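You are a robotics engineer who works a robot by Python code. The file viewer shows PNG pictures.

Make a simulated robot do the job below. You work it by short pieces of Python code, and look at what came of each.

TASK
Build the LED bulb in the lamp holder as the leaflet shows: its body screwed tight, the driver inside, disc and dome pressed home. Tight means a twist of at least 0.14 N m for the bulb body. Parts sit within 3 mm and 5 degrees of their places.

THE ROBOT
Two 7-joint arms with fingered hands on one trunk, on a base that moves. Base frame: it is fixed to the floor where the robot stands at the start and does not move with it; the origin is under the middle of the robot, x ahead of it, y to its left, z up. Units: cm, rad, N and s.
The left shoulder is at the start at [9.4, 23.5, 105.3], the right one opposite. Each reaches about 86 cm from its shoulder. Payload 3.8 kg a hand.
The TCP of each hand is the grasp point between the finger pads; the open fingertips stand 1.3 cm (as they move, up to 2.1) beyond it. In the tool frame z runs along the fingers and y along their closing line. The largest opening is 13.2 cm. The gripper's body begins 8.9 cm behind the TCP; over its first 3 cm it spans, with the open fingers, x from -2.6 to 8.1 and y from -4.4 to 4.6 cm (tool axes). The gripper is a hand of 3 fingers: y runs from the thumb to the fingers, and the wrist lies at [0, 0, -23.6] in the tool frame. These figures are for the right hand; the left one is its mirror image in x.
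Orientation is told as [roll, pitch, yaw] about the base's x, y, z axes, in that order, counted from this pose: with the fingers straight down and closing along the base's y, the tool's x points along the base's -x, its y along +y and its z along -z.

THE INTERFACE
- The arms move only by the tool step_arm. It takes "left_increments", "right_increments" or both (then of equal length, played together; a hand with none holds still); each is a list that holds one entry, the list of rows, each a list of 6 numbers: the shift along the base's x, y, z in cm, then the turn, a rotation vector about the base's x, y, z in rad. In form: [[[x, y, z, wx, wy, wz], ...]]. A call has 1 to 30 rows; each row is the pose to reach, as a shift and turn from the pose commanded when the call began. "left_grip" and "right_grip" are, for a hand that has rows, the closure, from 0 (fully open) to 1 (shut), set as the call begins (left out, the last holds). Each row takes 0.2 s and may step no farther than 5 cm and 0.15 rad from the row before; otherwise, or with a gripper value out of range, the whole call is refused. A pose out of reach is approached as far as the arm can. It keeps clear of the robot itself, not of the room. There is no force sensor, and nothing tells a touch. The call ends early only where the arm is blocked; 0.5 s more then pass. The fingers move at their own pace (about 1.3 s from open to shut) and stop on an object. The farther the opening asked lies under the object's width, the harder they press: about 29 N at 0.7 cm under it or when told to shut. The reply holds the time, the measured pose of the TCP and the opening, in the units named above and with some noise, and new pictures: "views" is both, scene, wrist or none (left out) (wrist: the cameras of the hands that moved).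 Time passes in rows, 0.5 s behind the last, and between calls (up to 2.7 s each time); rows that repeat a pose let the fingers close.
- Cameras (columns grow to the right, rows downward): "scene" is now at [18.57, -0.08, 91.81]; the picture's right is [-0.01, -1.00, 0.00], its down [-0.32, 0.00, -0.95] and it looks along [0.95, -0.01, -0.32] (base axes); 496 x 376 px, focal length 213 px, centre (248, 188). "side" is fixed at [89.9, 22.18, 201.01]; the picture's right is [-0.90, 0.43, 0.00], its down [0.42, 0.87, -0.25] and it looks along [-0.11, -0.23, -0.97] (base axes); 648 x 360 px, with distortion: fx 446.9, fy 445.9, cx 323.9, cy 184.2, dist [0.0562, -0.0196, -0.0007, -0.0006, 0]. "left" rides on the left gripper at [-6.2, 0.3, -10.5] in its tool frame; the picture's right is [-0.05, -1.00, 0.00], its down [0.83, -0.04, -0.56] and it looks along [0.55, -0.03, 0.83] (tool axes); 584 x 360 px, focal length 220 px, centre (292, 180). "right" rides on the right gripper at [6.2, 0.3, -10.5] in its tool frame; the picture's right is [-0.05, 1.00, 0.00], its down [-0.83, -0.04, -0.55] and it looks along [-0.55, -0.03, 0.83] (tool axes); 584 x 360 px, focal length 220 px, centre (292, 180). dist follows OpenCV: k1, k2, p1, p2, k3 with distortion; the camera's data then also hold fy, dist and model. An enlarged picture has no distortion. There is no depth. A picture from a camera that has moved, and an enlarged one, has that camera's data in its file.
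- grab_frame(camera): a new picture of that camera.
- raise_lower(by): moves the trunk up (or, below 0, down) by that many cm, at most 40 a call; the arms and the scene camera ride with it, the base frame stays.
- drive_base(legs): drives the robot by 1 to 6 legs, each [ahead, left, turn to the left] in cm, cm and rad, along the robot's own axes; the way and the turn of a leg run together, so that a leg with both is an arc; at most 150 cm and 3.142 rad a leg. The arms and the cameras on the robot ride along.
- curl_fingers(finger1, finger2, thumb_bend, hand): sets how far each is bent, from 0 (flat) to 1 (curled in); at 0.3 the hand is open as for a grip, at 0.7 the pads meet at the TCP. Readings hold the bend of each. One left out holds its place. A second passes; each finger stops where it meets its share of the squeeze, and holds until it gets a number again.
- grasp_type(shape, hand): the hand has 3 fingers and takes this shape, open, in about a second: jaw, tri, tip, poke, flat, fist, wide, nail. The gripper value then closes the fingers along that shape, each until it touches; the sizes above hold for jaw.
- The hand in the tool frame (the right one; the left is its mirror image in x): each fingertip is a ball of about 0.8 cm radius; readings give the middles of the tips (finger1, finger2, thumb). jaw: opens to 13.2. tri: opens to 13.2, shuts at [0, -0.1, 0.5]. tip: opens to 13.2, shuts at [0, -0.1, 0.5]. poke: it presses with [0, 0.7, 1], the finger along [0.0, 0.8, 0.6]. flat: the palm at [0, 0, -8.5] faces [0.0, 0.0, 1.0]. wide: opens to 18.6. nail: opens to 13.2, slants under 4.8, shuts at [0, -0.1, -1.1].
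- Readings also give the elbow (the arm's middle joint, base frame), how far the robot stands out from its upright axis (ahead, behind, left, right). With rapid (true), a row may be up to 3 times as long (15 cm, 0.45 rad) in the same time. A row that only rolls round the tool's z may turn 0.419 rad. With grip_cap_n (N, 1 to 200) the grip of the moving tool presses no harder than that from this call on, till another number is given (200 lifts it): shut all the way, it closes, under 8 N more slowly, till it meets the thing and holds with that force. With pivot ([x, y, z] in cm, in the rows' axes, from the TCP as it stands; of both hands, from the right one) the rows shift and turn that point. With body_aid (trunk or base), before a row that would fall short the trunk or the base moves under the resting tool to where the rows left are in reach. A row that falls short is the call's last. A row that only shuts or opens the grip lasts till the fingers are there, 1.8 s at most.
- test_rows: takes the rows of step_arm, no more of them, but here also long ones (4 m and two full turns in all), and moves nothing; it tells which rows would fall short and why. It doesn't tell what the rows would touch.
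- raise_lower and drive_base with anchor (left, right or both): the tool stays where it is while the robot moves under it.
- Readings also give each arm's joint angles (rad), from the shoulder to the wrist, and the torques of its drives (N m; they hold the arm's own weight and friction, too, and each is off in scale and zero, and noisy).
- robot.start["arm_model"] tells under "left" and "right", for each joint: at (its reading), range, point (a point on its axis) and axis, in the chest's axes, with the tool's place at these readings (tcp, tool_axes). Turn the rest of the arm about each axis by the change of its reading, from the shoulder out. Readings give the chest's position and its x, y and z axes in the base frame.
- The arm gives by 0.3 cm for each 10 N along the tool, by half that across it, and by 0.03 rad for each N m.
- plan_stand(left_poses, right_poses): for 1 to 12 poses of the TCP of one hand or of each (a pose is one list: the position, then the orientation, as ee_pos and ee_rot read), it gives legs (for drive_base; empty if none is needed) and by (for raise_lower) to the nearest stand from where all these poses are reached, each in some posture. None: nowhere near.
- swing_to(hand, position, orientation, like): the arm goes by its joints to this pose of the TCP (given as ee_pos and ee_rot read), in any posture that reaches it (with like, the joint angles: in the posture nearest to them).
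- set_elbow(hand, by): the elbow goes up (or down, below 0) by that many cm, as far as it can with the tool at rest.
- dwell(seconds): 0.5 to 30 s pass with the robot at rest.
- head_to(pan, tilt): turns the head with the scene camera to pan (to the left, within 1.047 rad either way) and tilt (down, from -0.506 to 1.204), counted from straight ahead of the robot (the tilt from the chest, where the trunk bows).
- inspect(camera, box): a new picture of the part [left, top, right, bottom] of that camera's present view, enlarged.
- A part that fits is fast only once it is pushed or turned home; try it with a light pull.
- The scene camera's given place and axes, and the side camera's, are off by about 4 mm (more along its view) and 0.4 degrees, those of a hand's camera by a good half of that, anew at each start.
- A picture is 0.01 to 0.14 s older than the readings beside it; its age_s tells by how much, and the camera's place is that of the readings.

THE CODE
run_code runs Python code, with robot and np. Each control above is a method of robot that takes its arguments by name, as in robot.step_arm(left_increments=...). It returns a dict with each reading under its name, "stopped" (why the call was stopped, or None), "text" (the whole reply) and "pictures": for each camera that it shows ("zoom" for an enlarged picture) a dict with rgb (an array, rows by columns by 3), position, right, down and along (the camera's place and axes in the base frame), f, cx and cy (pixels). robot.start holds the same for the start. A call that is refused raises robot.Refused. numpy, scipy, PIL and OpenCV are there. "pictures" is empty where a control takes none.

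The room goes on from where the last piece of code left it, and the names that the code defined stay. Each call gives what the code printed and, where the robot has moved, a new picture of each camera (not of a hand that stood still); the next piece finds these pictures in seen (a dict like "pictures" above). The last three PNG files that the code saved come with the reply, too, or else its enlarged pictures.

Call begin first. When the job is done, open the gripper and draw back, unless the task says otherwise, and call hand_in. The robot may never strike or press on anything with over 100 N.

Request:
begin()

```text
The code runs in /workdir/runs/start0.
time_s: 0.0
left_ee_pos: [51.97, 34.7, 101.32]
left_ee_rot: [0.0, 0.0, 0.0]
left_gripper_width: 13.21
left_shape: jaw
left_bend: [0.3, 0.3, 0.3]
left_fingertips: [[-1.28, 7.31, 0.49], [1.19, 7.37, 0.49], [0.0, -7.51, 0.45]]
left_joint angles: [1.923, 1.438, -0.86, 1.562, -1.393, 2.011, -0.922]
left_joint torques: [12.37, 4.59, 6.78, 0.17, -0.03, 0.04, -0.05]
left_elbow: [28.84, 48.12, 111.73]
right_ee_pos: [41.15, -15.48, 112.75]
right_ee_rot: [0.0, 0.0, -0.002]
right_gripper_width: 13.17
right_shape: jaw
right_bend: [0.3, 0.3, 0.3]
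right_fingertips: [[1.22, 7.34, 0.54], [-1.2, 7.4, 0.47], [0.06, -7.4, 0.48]]
right_joint angles: [2.508, 1.194, -1.122, 1.742, 2.187, -2.011, -0.267]
right_joint torques: [11.24, 1.13, 4.54, -2.9, -0.1, 0.25, -0.01]
right_elbow: [32.14, -40.02, 122.18]
trunk travel left (down, up): [-35.0, 13.2]
robot x, y, heading: [0.03, -0.12, -0.002]
stands out: [60.7, 28.0, 55.4, 47.2]
chest position: [4.7, -0.02, 104.92]
chest axes: [[0.874, 0.0, -0.4859], [0.0, 1.0, 0.0], [0.4859, 0.0, 0.874]]
head pan, tilt: [-0.009, 0.33]
at 0 s; pictures: scene, right, left, side
```

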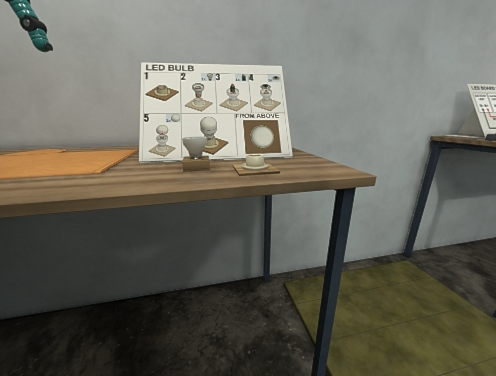

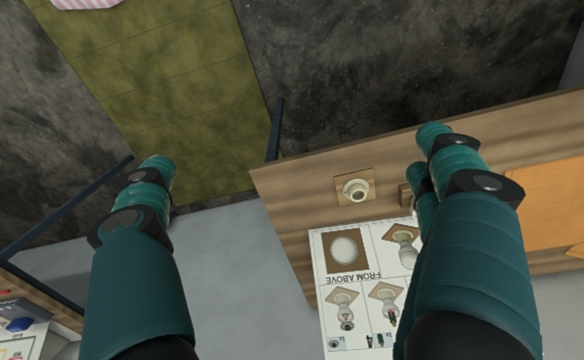

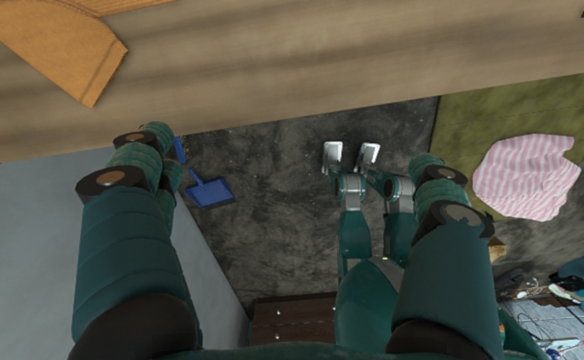

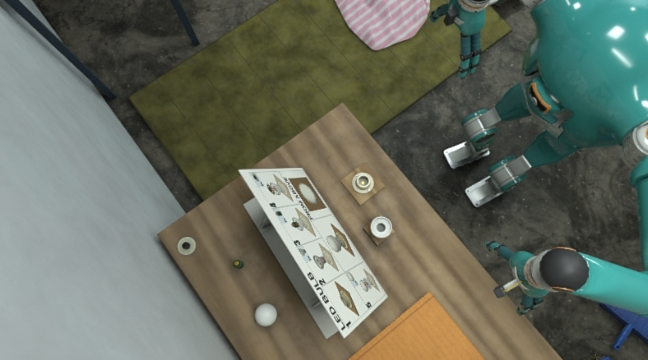

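```python
from PIL import Image
import json
print(robot.start.keys())
print(robot.start['arm_model'])
r=robot.inspect(camera='scene',box=[130,55,300,183])
print(r['pictures']['zoom']['rgb'].shape)
Image.fromarray(r['pictures']['zoom']['rgb']).save('a.png')
r=robot.inspect(camera='side',box=[160,200,310,340])
Image.fromarray(r['pictures']['zoom']['rgb']).save('b.png')
r=robot.inspect(camera='side',box=[325,155,425,255])
Image.fromarray(r['pictures']['zoom']['rgb']).save('c.png')
print({k:v for k,v in r['pictures']['zoom'].items() if k!='rgb'})
```

```text
dict_keys(['stopped', 'text', 'time_s', 'left_ee_pos', 'left_ee_rot', 'left_gripper_width', 'left_shape', 'left_bend', 'left_fingertips', 'left_joint angles', 'left_joint torques', 'left_elbow', 'right_ee_pos', 'right_ee_rot', 'right_gripper_width', 'right_shape', 'right_bend', 'right_fingertips', 'right_joint angles', 'right_joint torques', 'right_elbow', 'trunk travel left (down, up)', 'robot x, y, heading', 'stands out', 'chest position', 'chest axes', 'head pan, tilt', 'pictures', 'arm_model'])
{'left': {'at': [1.9237, 1.43885, -0.85975, 1.5619, -1.39242, 2.00992, -0.92206], 'range': [[-1.15192, 2.96706], [-0.40143, 2.56563], [-2.56563, 2.56563], [0.03491, 2.51327], [-2.86234, 2.86234], [-2.00713, 2.00713], [-3.00197, 3.00197]], 'point': [[2.0, 17.39, 0.0], [3.91, 23.48, 2.62], [7.71, 31.46, 6.55], [17.82, 48.43, 17.86], [23.01, 45.68, 25.92], [31.58, 34.61, 40.53], [34.26, 34.61, 35.72]], 'axis': [[0.0, -0.9553, -0.2955], [-0.3456, -0.2773, 0.8965], [-0.3928, -0.8249, -0.4066], [0.818, -0.1114, -0.5644], [-0.4237, 0.5469, -0.7221], [0.5281, 0.7968, 0.2936], [-0.4859, 0.0, 0.874]], 'slides': [False, False, False, False, False, False, False], 'tcp': [43.07, 34.61, 19.87], 'tool_axes': [[-0.874, 0.0001, -0.4859], [0.0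, 1.0, 0.0], [0.4859, 0.0, -0.874]]}, 'right': {'at': [2.50734, 1.1945, -1.12277, 1.74201, 2.18672, -2.0101, -0.26791], 'range': [[-1.15192, 2.96706], [-0.40143, 2.56563], [-2.56563, 2.56563], [0.03491, 2.51327], [-2.86234, 2.86234], [-2.00713, 2.00713], [-3.00197, 3.00197]], 'point': [[2.0, -17.39, 0.0], [3.21, -23.2, 3.52], [6.8, -28.97, 10.41], [15.37, -40.11, 28.31], [16.51, -33.14, 35.36], [16.58, -15.49, 45.25], [19.25, -15.49, 40.44]], 'axis': [[0.0, -0.9553, 0.2955], [0.8056, -0.1751, -0.5661], [0.3709, -0.5961, 0.7121], [-0.9262, -0.1816, 0.3303], [0.0034, 0.8722, 0.4891], [0.8428, -0.2657, 0.468], [0.4857, 0.0007, -0.8742]], 'slides': [False, False, False, False, False, False, False], 'tcp': [28.06, -15.48, 24.59], 'tool_axes': [[-0.8742, 0.0011, -0.4857], [0.0006, 1.0, 0.0012], [0.4857, 0.0007, -0.8742]]}}
(376, 496, 3)
{'position': array([ 89.9 ,  22.18, 201.01]), 'right': array([-0.9022,  0.4314,  0.    ]), 'down': array([ 0.4172,  0.8724, -0.2547]), 'along': array([-0.1099, -0.2298, -0.967 ]), 'f': 1603.5, 'cx': 141.0, 'cy': 104.9, 'age_s': 0.095}
at 0 s; pictures: a.png, b.png, c.png
```

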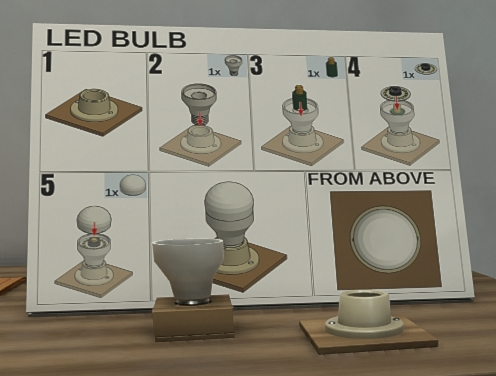

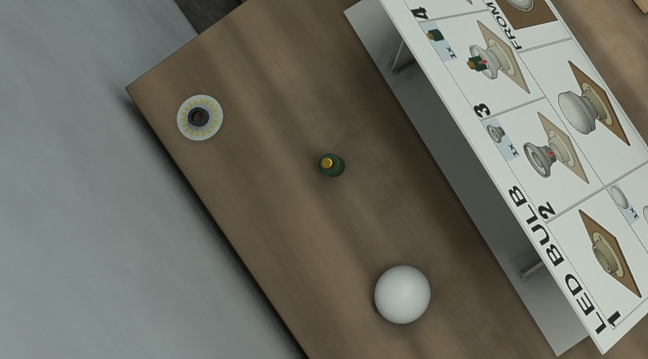

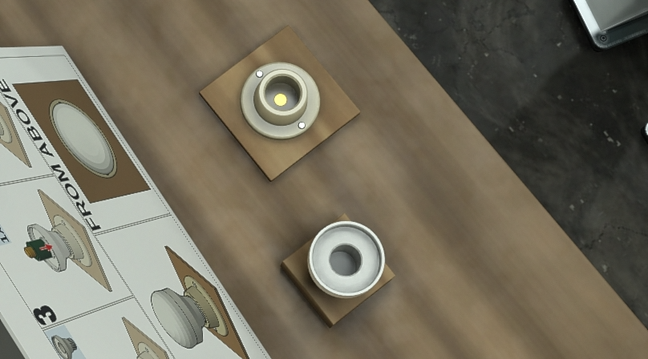

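```python
def zoom(cam,box,name):
    r=robot.inspect(camera=cam,box=list(box))
    p=r['pictures']['zoom']
    Image.fromarray(p['rgb']).save(name)
    return p
zoom('scene',[178,68,252,115],'a.png')
zoom('scene',[228,68,292,115],'b.png')
zoom('scene',[138,110,236,178],'c.png')
```

```text
at 0 s; pictures: a.png, b.png, c.png
```

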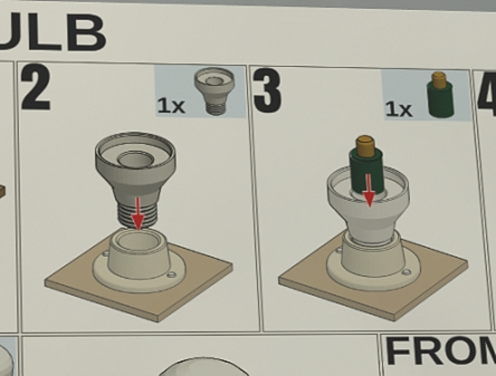

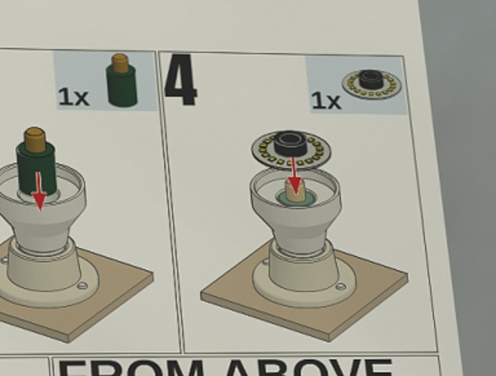

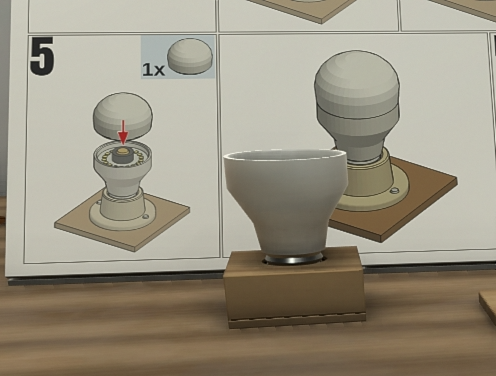

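```python
import cv2
from scipy.spatial.transform import Rotation as Rot
def ray(p,u,v):
    if 'dist' in p and p.get('dist') is not None:
        K=np.array([[p['f'],0,p['cx']],[0,p.get('fy',p['f']),p['cy']],[0,0,1]])
        x,y=cv2.undistortPoints(np.array([[[u,v]]],float),K,np.array(p['dist'],float))[0,0]
    else:
        x=(u-p['cx'])/p['f'];y=(v-p['cy'])/p['f']
    d=np.array(p['along'])+x*np.array(p['right'])+y*np.array(p['down'])
    return np.array(p['position'],float),d/np.linalg.norm(d)
def onz(p,u,v,z):
    o,d=ray(p,u,v); return o+d*(z-o[2])/d[2]
def tri(*obs):
    A=np.zeros((3,3));b=np.zeros(3);rs=[]
    for p,u,v in obs:
        o,d=ray(p,u,v);M=np.eye(3)-np.outer(d,d);A+=M;b+=M@o;rs.append((o,M))
    X=np.linalg.solve(A,b)
    return X,[round(float(np.linalg.norm(M@(X-o))),2) for o,M in rs]
def proj(p,X):
    d=np.array(X,float)-np.array(p['position'])
    z=d@np.array(p['along']);x=d@np.array(p['right'])/z;y=d@np.array(p['down'])/z
    if p.get('dist') is not None:
        k1,k2,p1,p2,k3=p['dist'];r2=x*x+y*y;s=1+k1*r2+k2*r2*r2+k3*r2**3
        x,y=x*s+2*p1*x*y+p2*(r2+2*x*x),y*s+p1*(r2+2*y*y)+2*p2*x*y
        return np.array([p['cx']+p['f']*x,p['cy']+p.get('fy',p['f'])*y])
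    return np.array([p['cx']+p['f']*x,p['cy']+p['f']*y])
np.set_printoptions(precision=2,suppress=True,linewidth=150)
S=robot.start['pictures']
for k in S: print(k,{a:b for a,b in S[k].items() if a!='rgb'})
sc,sd=S['scene'],S['side']
print('table corner',tri((sc,376,177),(sd,342,102)))
print('leaflet TL',tri((sc,141,62),(sd,345,337)))
print('leaflet TR',tri((sc,281,66),(sd,238,170)))
print('leaflet BL',tri((sc,139,162),(sd,388,295)))
print('leaflet BR',tri((sc,293,157),(sd,301,168)))
pa=zoom('scene',[172,125,290,185],'a.png')
pb=zoom('side',[325,155,425,255],'b.png')
pc=zoom('side',[150,200,300,340],'c.png')
```

```text
scene {'position': array([18.57, -0.08, 91.81]), 'right': array([-0.01, -1.  ,  0.  ]), 'down': array([-0.32,  0.  , -0.95]), 'along': array([ 0.95, -0.01, -0.32]), 'f': 213.3, 'cx': 248.0, 'cy': 188.0, 'age_s': 0.048}
right {'position': array([ 34.96, -15.09, 123.23]), 'right': array([0.05, 1.  , 0.  ]), 'down': array([ 0.83, -0.04,  0.55]), 'along': array([ 0.55, -0.03, -0.83]), 'f': 220.1, 'cx': 292.0, 'cy': 180.0, 'age_s': 0.046}
left {'position': array([ 58.14,  35.01, 111.83]), 'right': array([ 0.05, -1.  , -0.  ]), 'down': array([-0.83, -0.04,  0.55]), 'along': array([-0.55, -0.03, -0.83]), 'f': 220.1, 'cx': 292.0, 'cy': 180.0, 'age_s': 0.041}
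side {'position': array([ 89.9 ,  22.18, 201.01]), 'right': array([-0.9 ,  0.43,  0.  ]), 'down': array([ 0.42,  0.87, -0.25]), 'along': array([-0.11, -0.23, -0.97]), 'f': 446.9, 'cx': 323.9, 'cy': 184.2, 'fy': 445.9, 'dist': array([ 0.06, -0.02, -0.  , -0.  ,  0.  ]), 'model': 'radial', 'age_s': 0.095}
table corner (array([ 60.55, -26.84,  79.78]), [0.09, 0.09])
leaflet TL (array([ 88.95,  30.15, 106.29]), [0.09, 0.09])
leaflet TR (array([ 94.83, -11.25, 106.51]), [0.09, 0.09])
leaflet BL (array([73.94, 27.9 , 80.15]), [0.12, 0.12])
leaflet BR (array([ 79.95, -13.62,  80.26]), [0.05, 0.05])
at 0 s; pictures: a.png, b.png, c.png
```

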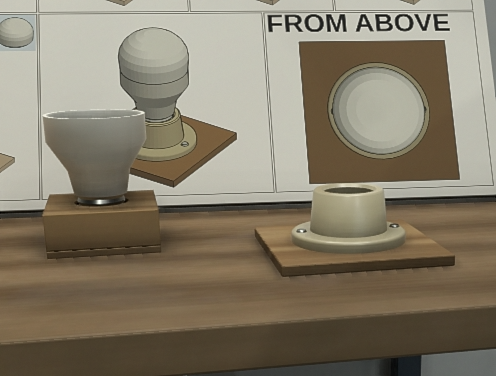

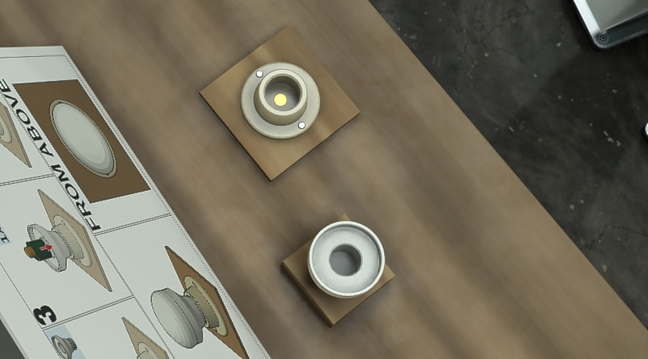

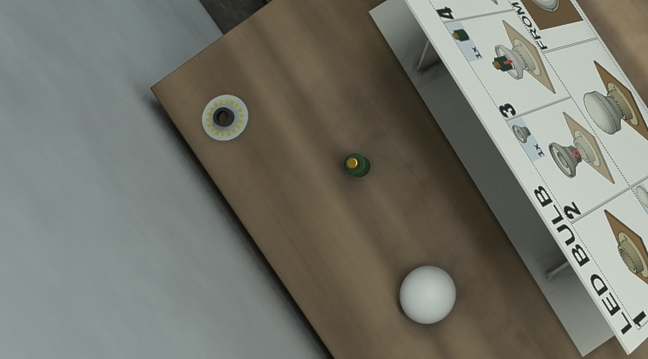

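```python
print('holder top',tri((pa,348,188),(pb,281,96)))
print('body top',tri((pa,93,114),(pb,346,257)))
print('board corners',tri((pa,282,267),(pb,360,112)),tri((pa,455,256),(pb,289,26)),tri((pa,254,227),(pb,272,178)))
print('block',tri((pa,43,210),(pb,333,324)),tri((pa,159,206),(pb,396,272)),tri((pa,43,210),(pb,396,272)),tri((pa,159,206),(pb,346,213)))
ZT=79.8
print('disc',onz(pc,225,117,ZT+.3),'driver',onz(pc,357,166,ZT+2),'dome',onz(pc,428,294,ZT+2))
print('disc d',np.linalg.norm(onz(pc,202,117,ZT)-onz(pc,248,117,ZT)),'dome d',np.linalg.norm(onz(pc,400,294,ZT+2)-onz(pc,456,294,ZT+2)),'driver d',np.linalg.norm(onz(pc,345,165,ZT+3)-onz(pc,369,165,ZT+3)))
print('body d',np.linalg.norm(onz(pb,308,257,88.5)-onz(pb,385,257,88.5)))
print('back corner',onz(pc,151,88,ZT),onz(pc,330,355,ZT),'front edge',onz(sd,560,355,ZT))
print('leaflet foot',onz(pc,369,11,ZT),onz(pc,582,356,ZT))
print('cloth',onz(sd,430,292,ZT),onz(sd,350,357,ZT))
r=robot.head_to(pan=-0.7,tilt=0.4); Image.fromarray(r['pictures']['scene']['rgb']).save('a.png');pR=r['pictures']['scene']
r=robot.head_to(pan=0.7,tilt=0.4); Image.fromarray(r['pictures']['scene']['rgb']).save('b.png');pL=r['pictures']['scene']
r=robot.head_to(pan=0,tilt=0.4)
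```

```text
holder top (array([66.6 , -1.93, 83.24]), [0.09, 0.09])
body top (array([68.52, 11.71, 86.98]), [0.1, 0.1])
board corners (array([61.08,  1.38, 80.36]), [0.02, 0.02]) (array([62.89, -7.3 , 80.42]), [0.06, 0.06]) (array([69.62,  3.2 , 80.47]), [0.09, 0.09])
block (array([70.59, 15.39, 81.29]), [0.27, 0.27]) (array([65.32, 10.92, 82.35]), [2.91, 2.91]) (array([64.83, 13.86, 82.45]), [0.07, 0.07]) (array([66.15,  8.17, 82.38]), [0.05, 0.05])
disc [116.77  -7.03  80.1 ] driver [106.02   3.88  81.8 ] dome [104.52  18.53  81.8 ]
disc d 4.83448386027538 dome d 5.570604452905726 driver d 2.434108695512065
body d 5.451106670144349
back corner [122.79 -13.35  79.8 ] [115.94  19.61  79.8 ] front edge [41.88 58.94 79.8 ]
leaflet foot [ 98.74 -11.07  79.8 ] [93.28 30.55 79.8 ]
cloth [63.66 31.84 79.8 ] [89.7  37.08 79.8 ]
at 5 s; pictures: scene, side, a.png, b.png
```

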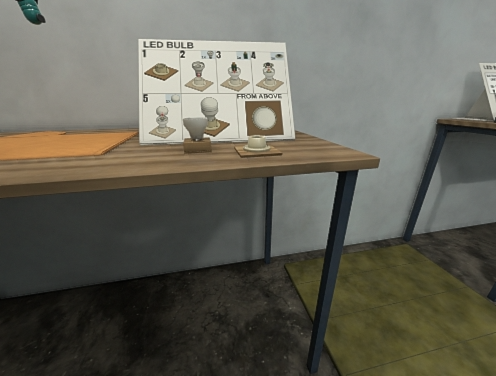

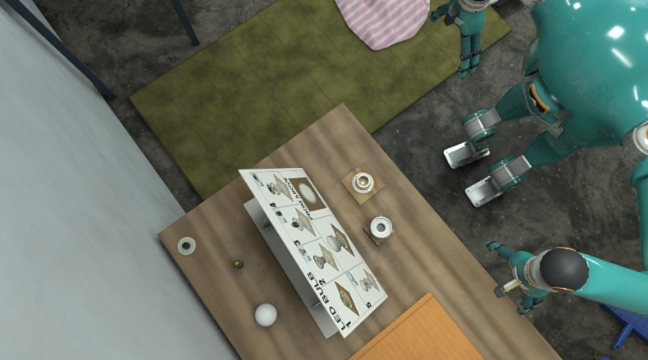

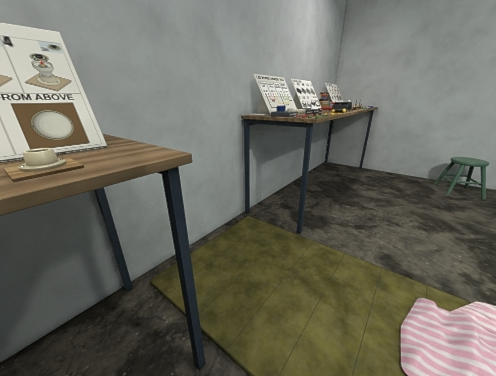

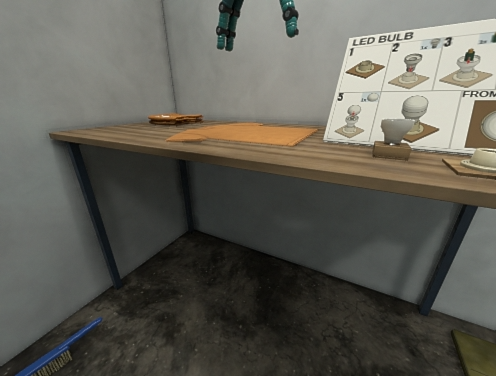

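```python
R0=np.diag([-1.,1,-1])
def Rm(rpy): return Rot.from_euler('xyz',rpy).as_matrix()@R0
def rpy(R): return Rot.from_matrix(R@R0).as_euler('xyz')
AM=robot.start['arm_model']
def fk(hand,q,cp,ca):
    m=AM[hand];T=np.eye(4);pts=[];axs=[]
    for i in range(7):
        p=np.array(m['point'][i]);a=np.array(m['axis'][i]);a=a/np.linalg.norm(a)
        pts.append(T[:3,:3]@p+T[:3,3]);axs.append(T[:3,:3]@a)
        Rr=Rot.from_rotvec(a*(q[i]-m['at'][i])).as_matrix()
        M=np.eye(4);M[:3,:3]=Rr;M[:3,3]=p-Rr@p;T=T@M
    tcp=T[:3,:3]@np.array(m['tcp'])+T[:3,3];Rt=T[:3,:3]@np.array(m['tool_axes']).T
    C=np.array(ca).T;cp=np.array(cp)
    return cp+C@tcp,C@Rt,np.array([cp+C@p for p in pts]),np.array([C@a for a in axs])
st=robot.start
for h in ['left','right']:
    o=fk(h,st[h+'_joint angles'],st['chest position'],st['chest axes']);print(o[0],rpy(o[1]));print(o[2])
last=r
def show(r,hands=('left','right')):
    print('t',r['time_s'],'stopped',r['stopped'],'base',r['robot x, y, heading'],'chest',r['chest position'],'out',r['stands out'])
    for h in hands:
        print(h,'pos',r[h+'_ee_pos'],'rot',r[h+'_ee_rot'],'w',r[h+'_gripper_width'],'\n  q',r[h+'_joint angles'],'tq',r[h+'_joint torques'],'elb',r[h+'_elbow'])
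print(robot.plan_stand(right_poses=[[66.6,-1.9,84,0,0,0],[68.5,11.7,86,0,0,0],[68.5,11.7,98,0,0,0]])['text'])
print(robot.plan_stand(right_poses=[[116.8,-7,81,0,0,0],[106,3.9,82,0,0,0],[104.5,18.5,82,0,0,0]])['text'])
print('other table legs',onz(sd,195,45,0),onz(sd,110,97,0),onz(pR,300,233,0),onz(pR,247,214,0),'corner',onz(pR,316,118,79.8),onz(pR,241,115,79.8))
print('rug',onz(sd,129,97,0),onz(sd,512,27,0),'pink',onz(sd,378,50,0),onz(sd,430,10,0),onz(sd,335,0,0),onz(pR,415,298,0))
print('feet',onz(sd,445,152,2),onz(sd,470,207,2))
```

```text
[ 51.99  34.59 101.31] [ 0.  0. -0.]
[[  6.45  17.37 103.95]
 [  9.39  23.46 105.31]
 [ 14.63  31.44 106.89]
 [ 28.97  48.4  111.85]
 [ 37.43  45.64 116.36]
 [ 52.02  34.56 124.95]
 [ 52.02  34.57 119.44]]
[ 41.15 -15.49 112.81] [ 0. -0. -0.]
[[  6.45 -17.41 103.95]
 [  9.22 -23.22 106.44]
 [ 15.7  -28.99 110.72]
 [ 31.89 -40.11 122.21]
 [ 36.3  -33.14 127.83]
 [ 41.14 -15.49 136.45]
 [ 41.14 -15.49 130.95]]
legs: [[22.5, 7.5, 0.0]]
by: 0.0
legs: [[37.5, 0.0, 0.0], [0.0, 0.0, 1.047]]
by: 0.0
other table legs [  94.14 -118.67    0.  ] [ 141.45 -109.52    0.  ] [  92.34 -119.58    0.  ] [ 138.69 -107.61    0.  ] corner [  95.11 -126.93   79.8 ] [ 144.71 -107.14   79.8 ]
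rug [ 133.29 -105.72    0.  ] [-54.04 -58.74   0.  ] pink [ 12.43 -76.84   0.  ] [-21.89 -85.53   0.  ] [  19.34 -112.03    0.  ] [  21.48 -118.22    0.  ]
feet [  9.47 -14.75   2.  ] [12.31 13.03  2.  ]
at 5 s; pictures: scene, side
```

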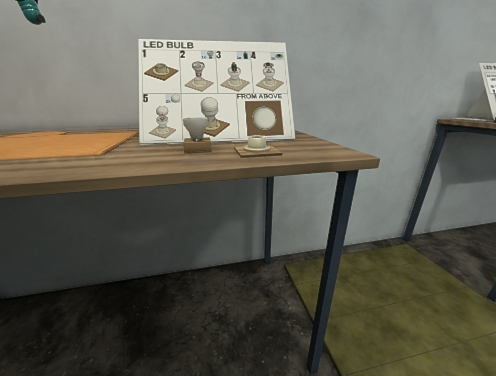

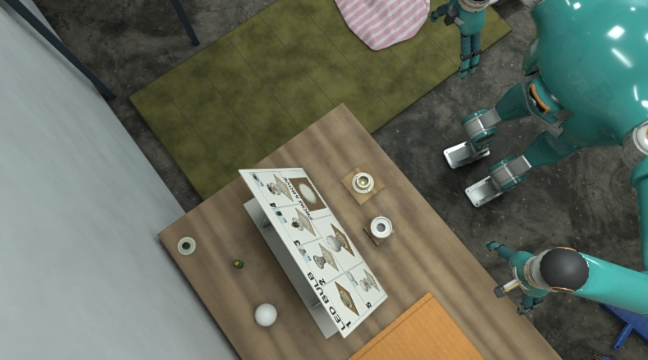

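```python
r=robot.drive_base(legs=[[0,0,0.214],[23.5,-5,0]]);show(r)
```

```text
t 7.7 stopped None base [23.2, -0.25, 0.211] chest [27.92, 0.94, 104.91] out [60.7, 28.0, 55.4, 47.2]
left pos [67.08, 44.75, 101.37] rot [0.0, 0.0, 0.209] w 13.21 
  q [1.923, 1.438, -0.86, 1.562, -1.393, 2.011, -0.922] tq [12.13, 4.26, 6.54, 0.02, 0.01, 0.05, -0.08] elb [41.54, 53.27, 112.08]
right pos [66.93, -6.61, 112.77] rot [0.001, -0.002, 0.208] w 13.17 
  q [2.508, 1.194, -1.122, 1.742, 2.187, -2.011, -0.267] tq [11.3, 1.3, 4.39, -3.11, -0.07, 0.22, -0.02] elb [62.87, -32.49, 122.15]
at 8 s; pictures: scene, right, left, side
```

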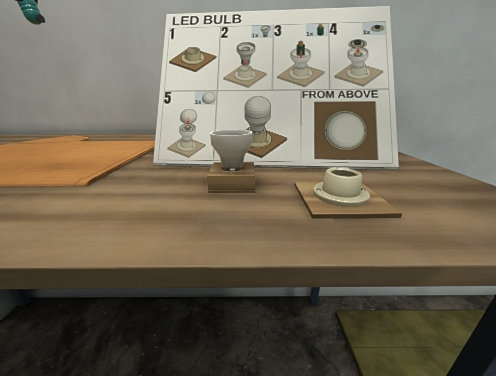

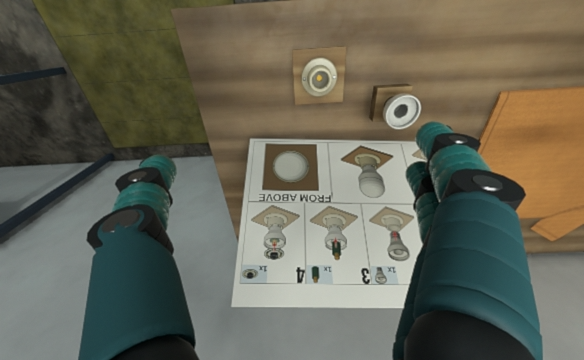

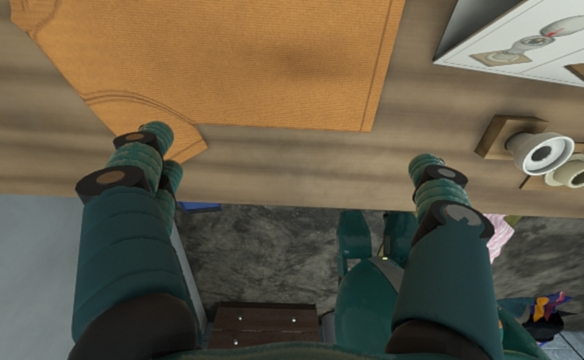

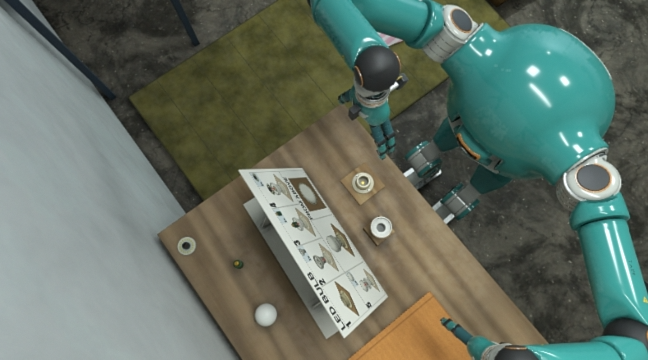

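```python
cmd={}
def sync(r,hands=('left','right')):
    for h in hands: cmd[h]=[np.array(r[h+'_ee_pos'],float),Rm(r[h+'_ee_rot'])]
sync(r)
def mkrows(hand,poses):
    p0,Rc=cmd[hand]
    return [list(map(float,np.r_[np.array(p)-p0,Rot.from_matrix(R@Rc.T).as_rotvec()])) for p,R in poses]
def interp(p0,Ra,p1,Rb,ds=2.5,da=0.12):
    rv=Rot.from_matrix(Rb@Ra.T).as_rotvec()
    n=max(1,int(np.ceil(max(np.linalg.norm(p1-p0)/ds,np.linalg.norm(rv)/da)-1e-6)))
    return [(p0+(p1-p0)*i/n,Rot.from_rotvec(rv*i/n).as_matrix()@Ra) for i in range(1,n+1)]
def play(hand,poses,grip=None,cap=None,views=None,**kw):
    global last
    for k in range(0,len(poses),30):
        ch=poses[k:k+30]
        a={hand+'_increments':[mkrows(hand,ch)]}
        if grip is not None and k==0:a[hand+'_grip']=grip
        if cap is not None and k==0:a['grip_cap_n']=cap
        if views and k+30>=len(poses):a['views']=views
        r=robot.step_arm(**a,**kw);last=r
        cmd[hand]=[np.array(ch[-1][0],float),ch[-1][1]]
        e=np.array(r[hand+'_ee_pos'])-cmd[hand][0]
        ea=np.linalg.norm(Rot.from_matrix(Rm(r[hand+'_ee_rot'])@cmd[hand][1].T).as_rotvec())
        if r['stopped'] or np.linalg.norm(e)>0.8 or ea>0.06:
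            print('!!',r['stopped'],e,ea);print(r['text'][-500:]);
            if r['stopped']: sync(r,[hand])
            break
    return r
def go(hand,pos=None,rot=None,ds=2.5,da=0.12,hold=0,**kw):
    p0,Ra=cmd[hand]
    p1=p0 if pos is None else np.array(pos,float)
    Rb=Ra if rot is None else (Rm(rot) if np.ndim(rot)==1 else rot)
    ps=interp(p0,Ra,p1,Rb,ds,da);ps+= [ps[-1]]*hold
    return play(hand,ps,**kw)
def test(hand,wps):
    ps=[(np.array(p,float),Rm(o) if np.ndim(o)==1 else o) for p,o in wps]
    return robot.test_rows(**{hand+'_increments':[mkrows(hand,ps)]})['text']
print(test('right',[([66.6,-1.9,95],[0,0,0.21]),([68.5,11.7,95],[0,0,0.21]),([68.5,11.7,85],[0,0,0.21])]))
r=go('right',[66.6,-1.9,93],[0,0,0.21],views='wrist');show(r,['right']);print(r['text'])
```

```text
every row is in reach
right fingertips at the last pose, as now bent (base frame): [[65.7, 18.7, 84.5], [68.1, 19.2, 84.5], [70.0, 4.4, 84.6]]
t 9.9 stopped None base [23.25, -0.25, 0.211] chest [27.91, 0.94, 104.96] out [60.7, 28.0, 55.5, 46.1]
right pos [66.67, -1.8, 92.94] rot [0.001, 0.0, 0.207] w 13.17 
  q [2.241, 1.14, -1.33, 2.084, 1.906, -1.573, -0.122] tq [12.29, 3.54, 5.51, -1.85, -0.12, 0.31, -0.03] elb [66.21, -31.5, 115.65]
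time_s: 9.9
left_ee_pos: [67.08, 44.76, 101.39]
left_ee_rot: [0.0, 0.0, 0.209]
left_gripper_width: 13.21
left_shape: jaw
left_bend: [0.3, 0.3, 0.3]
left_fingertips: [[-1.28, 7.31, 0.49], [1.19, 7.37, 0.49], [0.0, -7.51, 0.45]]
left_joint angles: [1.922, 1.438, -0.86, 1.562, -1.393, 2.009, -0.922]
left_joint torques: [12.62, 4.62, 6.95, -0.05, 0.01, 0.0, -0.03]
left_elbow: [41.54, 53.27, 112.08]
right_ee_pos: [66.67, -1.8, 92.94]
right_ee_rot: [0.001, 0.0, 0.207]
right_gripper_width: 13.17
right_shape: jaw
right_bend: [0.3, 0.3, 0.3]
right_fingertips: [[1.22, 7.34, 0.54], [-1.2, 7.4, 0.47], [0.06, -7.4, 0.48]]
right_joint angles: [2.241, 1.14, -1.33, 2.084, 1.906, -1.573, -0.122]
right_joint torques: [12.29, 3.54, 5.51, -1.85, -0.12, 0.31, -0.03]
right_elbow: [66.21, -31.5, 115.65]
right joints allow a turn about the tool's z of: [3.316, -2.967]
trunk travel left (down, up): [-35.0, 13.2]
robot x, y, heading: [23.25, -0.25, 0.211]
stands out: [60.7, 28.0, 55.5, 46.1]
chest position: [27.91, 0.94, 104.96]
chest axes: [[0.8551, 0.1821, -0.4854], [-0.2082, 0.9781, 0.0], [0.4747, 0.1011, 0.8743]]
head pan, tilt: [-0.002, 0.4]
at 10 s; pictures: scene, right, side
```

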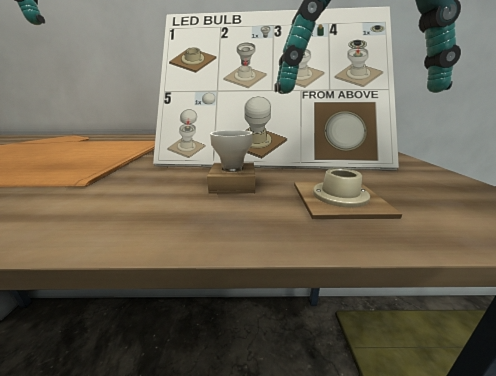

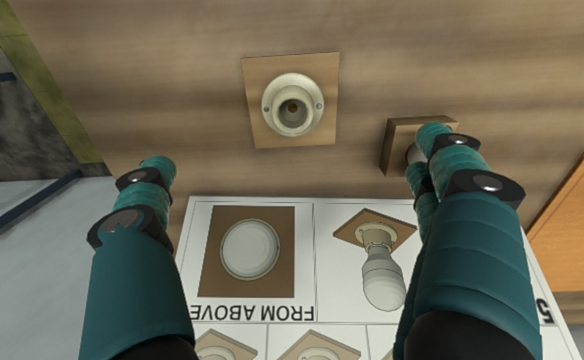

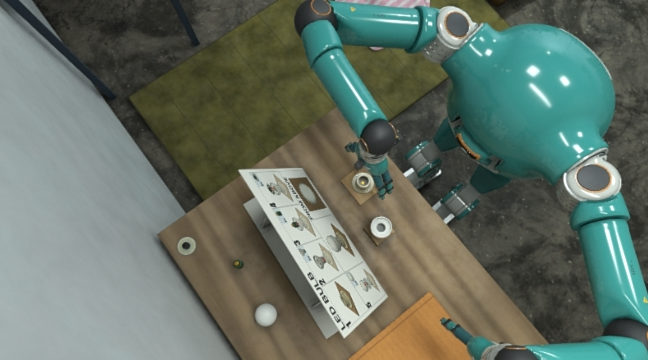

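```python
def zat(cam,X,half,name=None,p=None):
    if p is None: p=robot.grab_frame(camera=cam)['pictures'][cam]
    u,v=proj(p,X);H,W=p['rgb'].shape[:2]
    hw=half*W/H
    u=min(max(u,hw),W-hw);v=min(max(v,half),H-half)
    rr=robot.inspect(camera=cam,box=[int(round(u-hw)),int(round(v-half)),int(round(u+hw)),int(round(v+half))])
    z=rr['pictures']['zoom']
    z['r']={k:rr[k] for k in rr if k not in('pictures','text')}
    if name: Image.fromarray(z['rgb']).save(name)
    return z
def mont(ims,name,cols=2):
    ims=[i['rgb'] if isinstance(i,dict) else i for i in ims]
    h=max(i.shape[0] for i in ims);w=max(i.shape[1] for i in ims);rows=-(-len(ims)//cols)
    M=np.zeros((rows*h,cols*w,3),np.uint8)
    for k,i in enumerate(ims): M[k//cols*h:k//cols*h+i.shape[0],k%cols*w:k%cols*w+i.shape[1]]=i
    Image.fromarray(M).save(name)
HC=np.array([66.6,-1.9,82])
cal=[]
for yaw,z in [(0.21,90),(0.21-1.4,90),(0.21-2.8,90),(0.21,97),(0.21+1.4,90),(0.21+2.8,90)]:
    r=go('right',[66.6,-1.9,z],[0,0,yaw],hold=2)
    zz=zat('right',HC,62);zz['pos']=r['right_ee_pos'];zz['rot']=r['right_ee_rot'];cal.append(zz)
    print(r['right_ee_pos'],r['right_ee_rot'],r['right_joint angles'],list(zz['r'].keys())[:5])
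mont(cal,'a.png')
```

```text
[66.7, -1.67, 89.8] [0.001, -0.002, 0.208] [2.183, 1.129, -1.354, 2.112, 1.836, -1.525, -0.106] ['stopped', '2.90 times; it has an f, cx and cy of its own']
[66.64, -1.89, 90.01] [0.0, -0.001, -1.193] [2.299, 1.147, -1.487, 2.115, 1.878, -1.45, 1.271] ['stopped', '2.90 times; it has an f, cx and cy of its own']
[66.63, -1.87, 90.03] [-0.001, 0.004, -2.591] [2.396, 1.15, -1.611, 2.117, 1.911, -1.374, 2.644] ['stopped', '2.90 times; it has an f, cx and cy of its own']
[66.51, -1.93, 97.03] [-0.001, 0.002, 0.211] [2.262, 1.136, -1.241, 2.033, 1.969, -1.669, -0.134] ['stopped', '2.89 times; it has an f, cx and cy of its own']
[66.59, -1.72, 90.0] [0.001, 0.006, 1.612] [2.049, 1.096, -1.182, 2.108, 1.792, -1.642, -1.478] ['stopped', '2.90 times; it has an f, cx and cy of its own']
[66.56, -1.87, 89.94] [0.001, 0.004, 3.011] [1.99, 1.08, -1.094, 2.114, 1.77, -1.7, -2.866] ['stopped', '2.90 times; it has an f, cx and cy of its own']
at 28 s; pictures: scene, right, side, a.png
```

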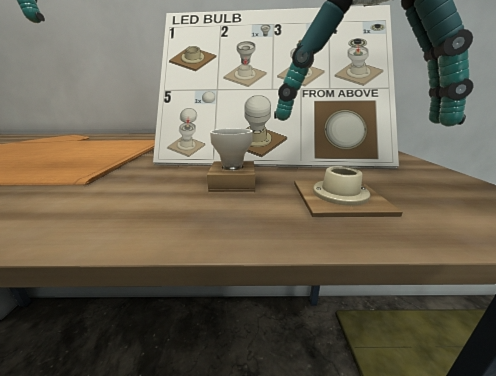

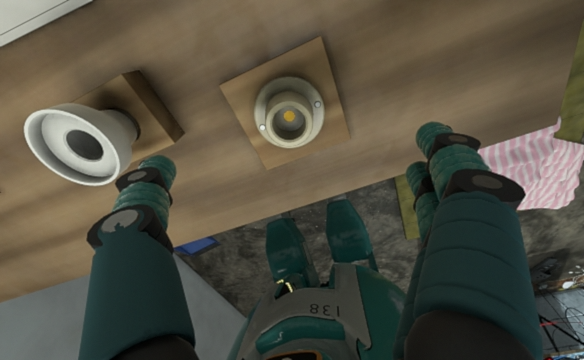

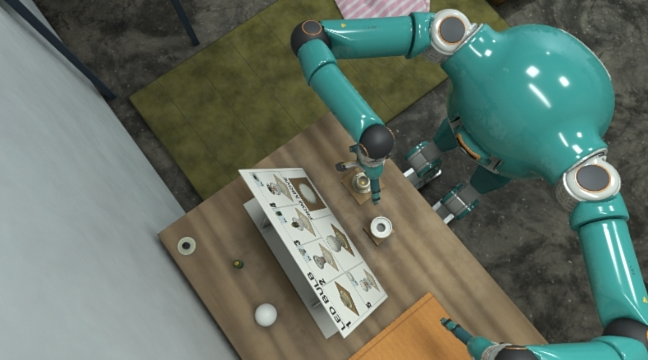

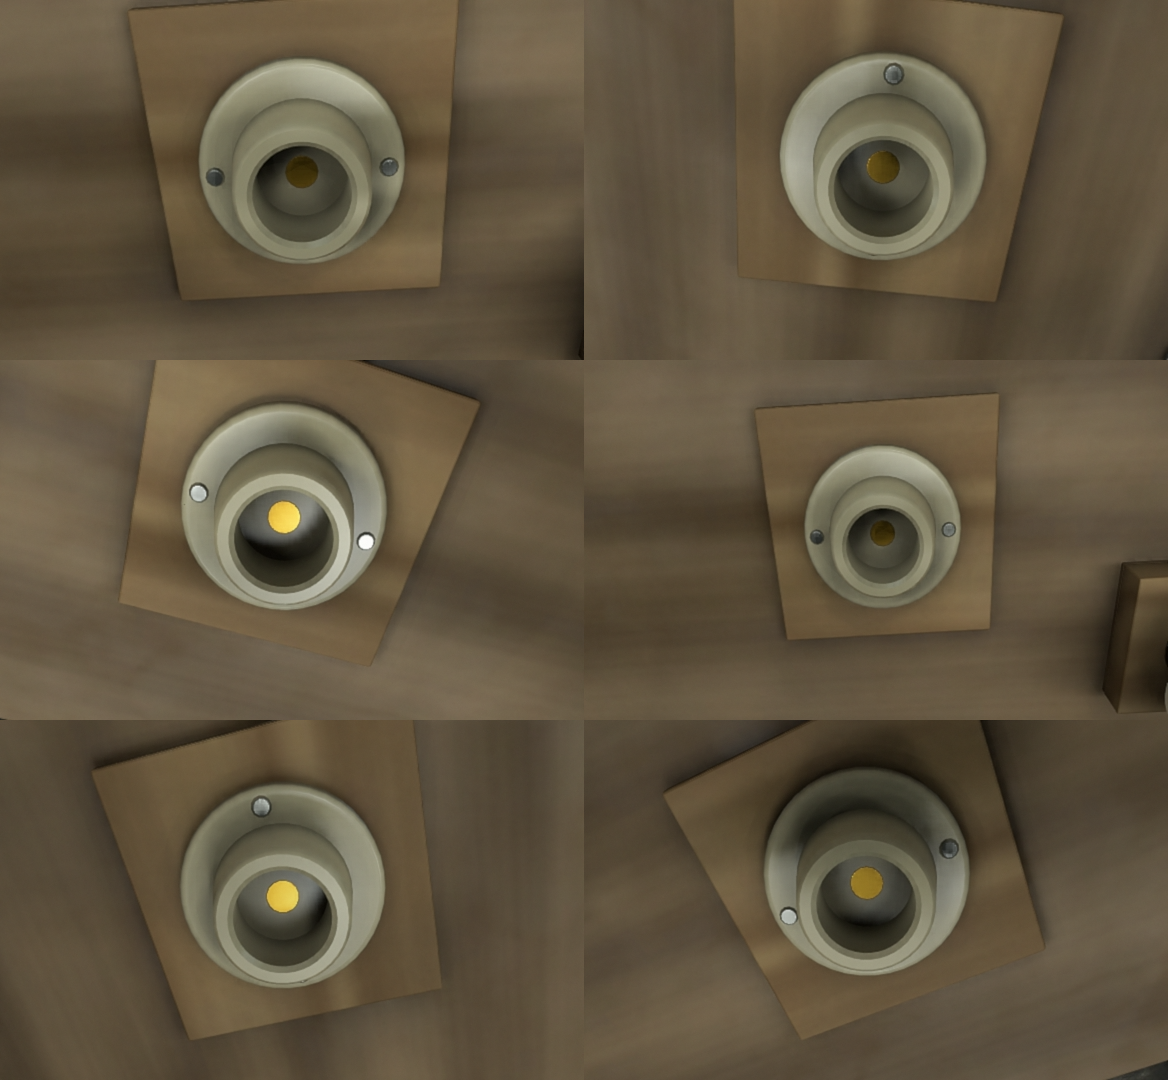

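```python
from scipy.optimize import least_squares
obs={0:dict(C=(301.5,172),Sp=(389.5,167),Sm=(215,177),NR=(129.5,10),FR=(182,299),FL=(439,286.5)),
1:dict(C=(299,167),Sp=(310,74),FL=(479,14),FR=(412,302),NR=(156,276)),
2:dict(C=(284.5,157),Sp=(199,133),Sm=(365.5,181),FR=(480,41),NR=(371,305),NL=(120,241)),
3:dict(C=(298.5,173),Sp=(365,169.5),Sm=(233,177),NR=(171,48),NL=(415,33),FR=(204,279),FL=(406,268)),
4:dict(C=(283,176),Sm=(261.5,86.5),FR=(92,52),FL=(190,319.5),NL=(441,268)),
5:dict(C=(282.5,163),Sp=(205,196),Sm=(365,128),FL=(80,75),NL=(218,319),NR=(461,225))}
def corr(p,x):
    A=np.array([p['right'],p['down'],p['along']]).T
    q=dict(p);q['position']=np.array(p['position'])+A@x[:3]
    B=A@Rot.from_rotvec(x[3:6]).as_matrix()
    q['right'],q['down'],q['along']=B.T
    return q
names=['C','Sp','Sm','NR','NL','FR','FL']
X0=np.array([tri(*[(cal[i],*obs[i][n]) for i in obs if n in obs[i]])[0] for n in names]);print(X0)
def res(x):
    out=list(x[:3]/0.2)+list(x[3:6]/0.004)
    P=x[6:].reshape(-1,3)
    for i in obs:
        q=corr(cal[i],x[:6])
        for n,uv in obs[i].items(): out+=list((proj(q,P[names.index(n)])-uv)/1.0)
    return np.array(out)
s=least_squares(res,np.r_[np.zeros(6),X0.ravel()])
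print(s.x[:3],s.x[3:6]*1000,np.sqrt(np.mean(s.fun[6:]**2)));print(s.x[6:].reshape(-1,3));print(np.sqrt(np.diag(np.linalg.inv(s.jac.T@s.jac)))[:9])
CALR=s.x[:6].copy()
for c in cal: 
    R=Rm(c['rot']);print(R.T@(c['position']-c['pos']))
```

```text
[[66.75 -1.65 80.77]
 [66.14  0.99 80.79]
 [67.33 -4.25 80.64]
 [63.19 -7.2  79.92]
 [61.22  1.93 79.97]
 [72.24 -5.16 80.13]
 [70.26  3.86 80.08]]
[ 0.15  0.14 -0.04] [-8.28 -4.76 -4.39] 1.7697044685937031
[[66.77 -1.66 81.79]
 [66.19  0.87 81.84]
 [67.33 -4.16 81.69]
 [63.37 -6.98 80.96]
 [61.47  1.74 81.09]
 [72.05 -4.99 81.18]
 [70.11  3.6  81.21]]
[0.05 0.13 0.17 0.   0.   0.   0.01 0.01 0.27]
[  6.24   0.39 -10.7 ]
[  6.19   0.4  -10.68]
[  6.39   0.24 -10.54]
[  6.14   0.43 -10.48]
[  6.27   0.2  -10.46]
[  6.37   0.25 -10.52]
at 28 s; pictures: none, as the robot has not moved
```

```python
go('right',[66.6,-1.9,94],[0,0,1.6]);
BC=np.array([68.6,11.9,86])
cal2=[];bod=[]
for pos,yaw in [([56,-4,92],0.21),([68,-12,92],0.21),([68.6,11.9,95],0.21),([58,10,94],0.21),([68.6,11.9,95],0.21+1.57),([68.6,11.9,95],0.21-1.57)]:
    r=go('right',pos,[0,0,yaw],hold=2);r=robot.dwell(seconds=0.5)
    p=robot.grab_frame(camera='right')['pictures']['right']
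    zz=zat('right',HC-[0,0,1],62,p=p);cal2.append(zz)
    zz=zat('right',BC,62,p=p);bod.append(zz)
    print(r['right_ee_pos'],r['right_ee_rot'],Rm(r['right_ee_rot']).T@(zz['position']-r['right_ee_pos']))
mont(cal2,'a.png');mont(bod,'b.png')
```

```text
[55.92, -3.94, 92.14] [-0.004, 0.001, 0.209] [  6.1    0.3  -10.46]
[67.87, -12.03, 92.0] [-0.001, 0.003, 0.211] [  6.08   0.41 -10.44]
[68.47, 12.04, 94.98] [-0.001, 0.003, 0.211] [  6.2    0.44 -10.48]
[57.89, 10.07, 93.85] [-0.002, 0.002, 0.209] [  6.12   0.34 -10.5 ]
[68.59, 11.94, 94.92] [0.004, 0.003, 1.777] [  6.07   0.28 -10.49]
[68.59, 11.93, 94.86] [-0.003, 0.003, -1.358] [  6.17   0.41 -10.53]
at 52 s; pictures: scene, right, side, a.png, b.png
```

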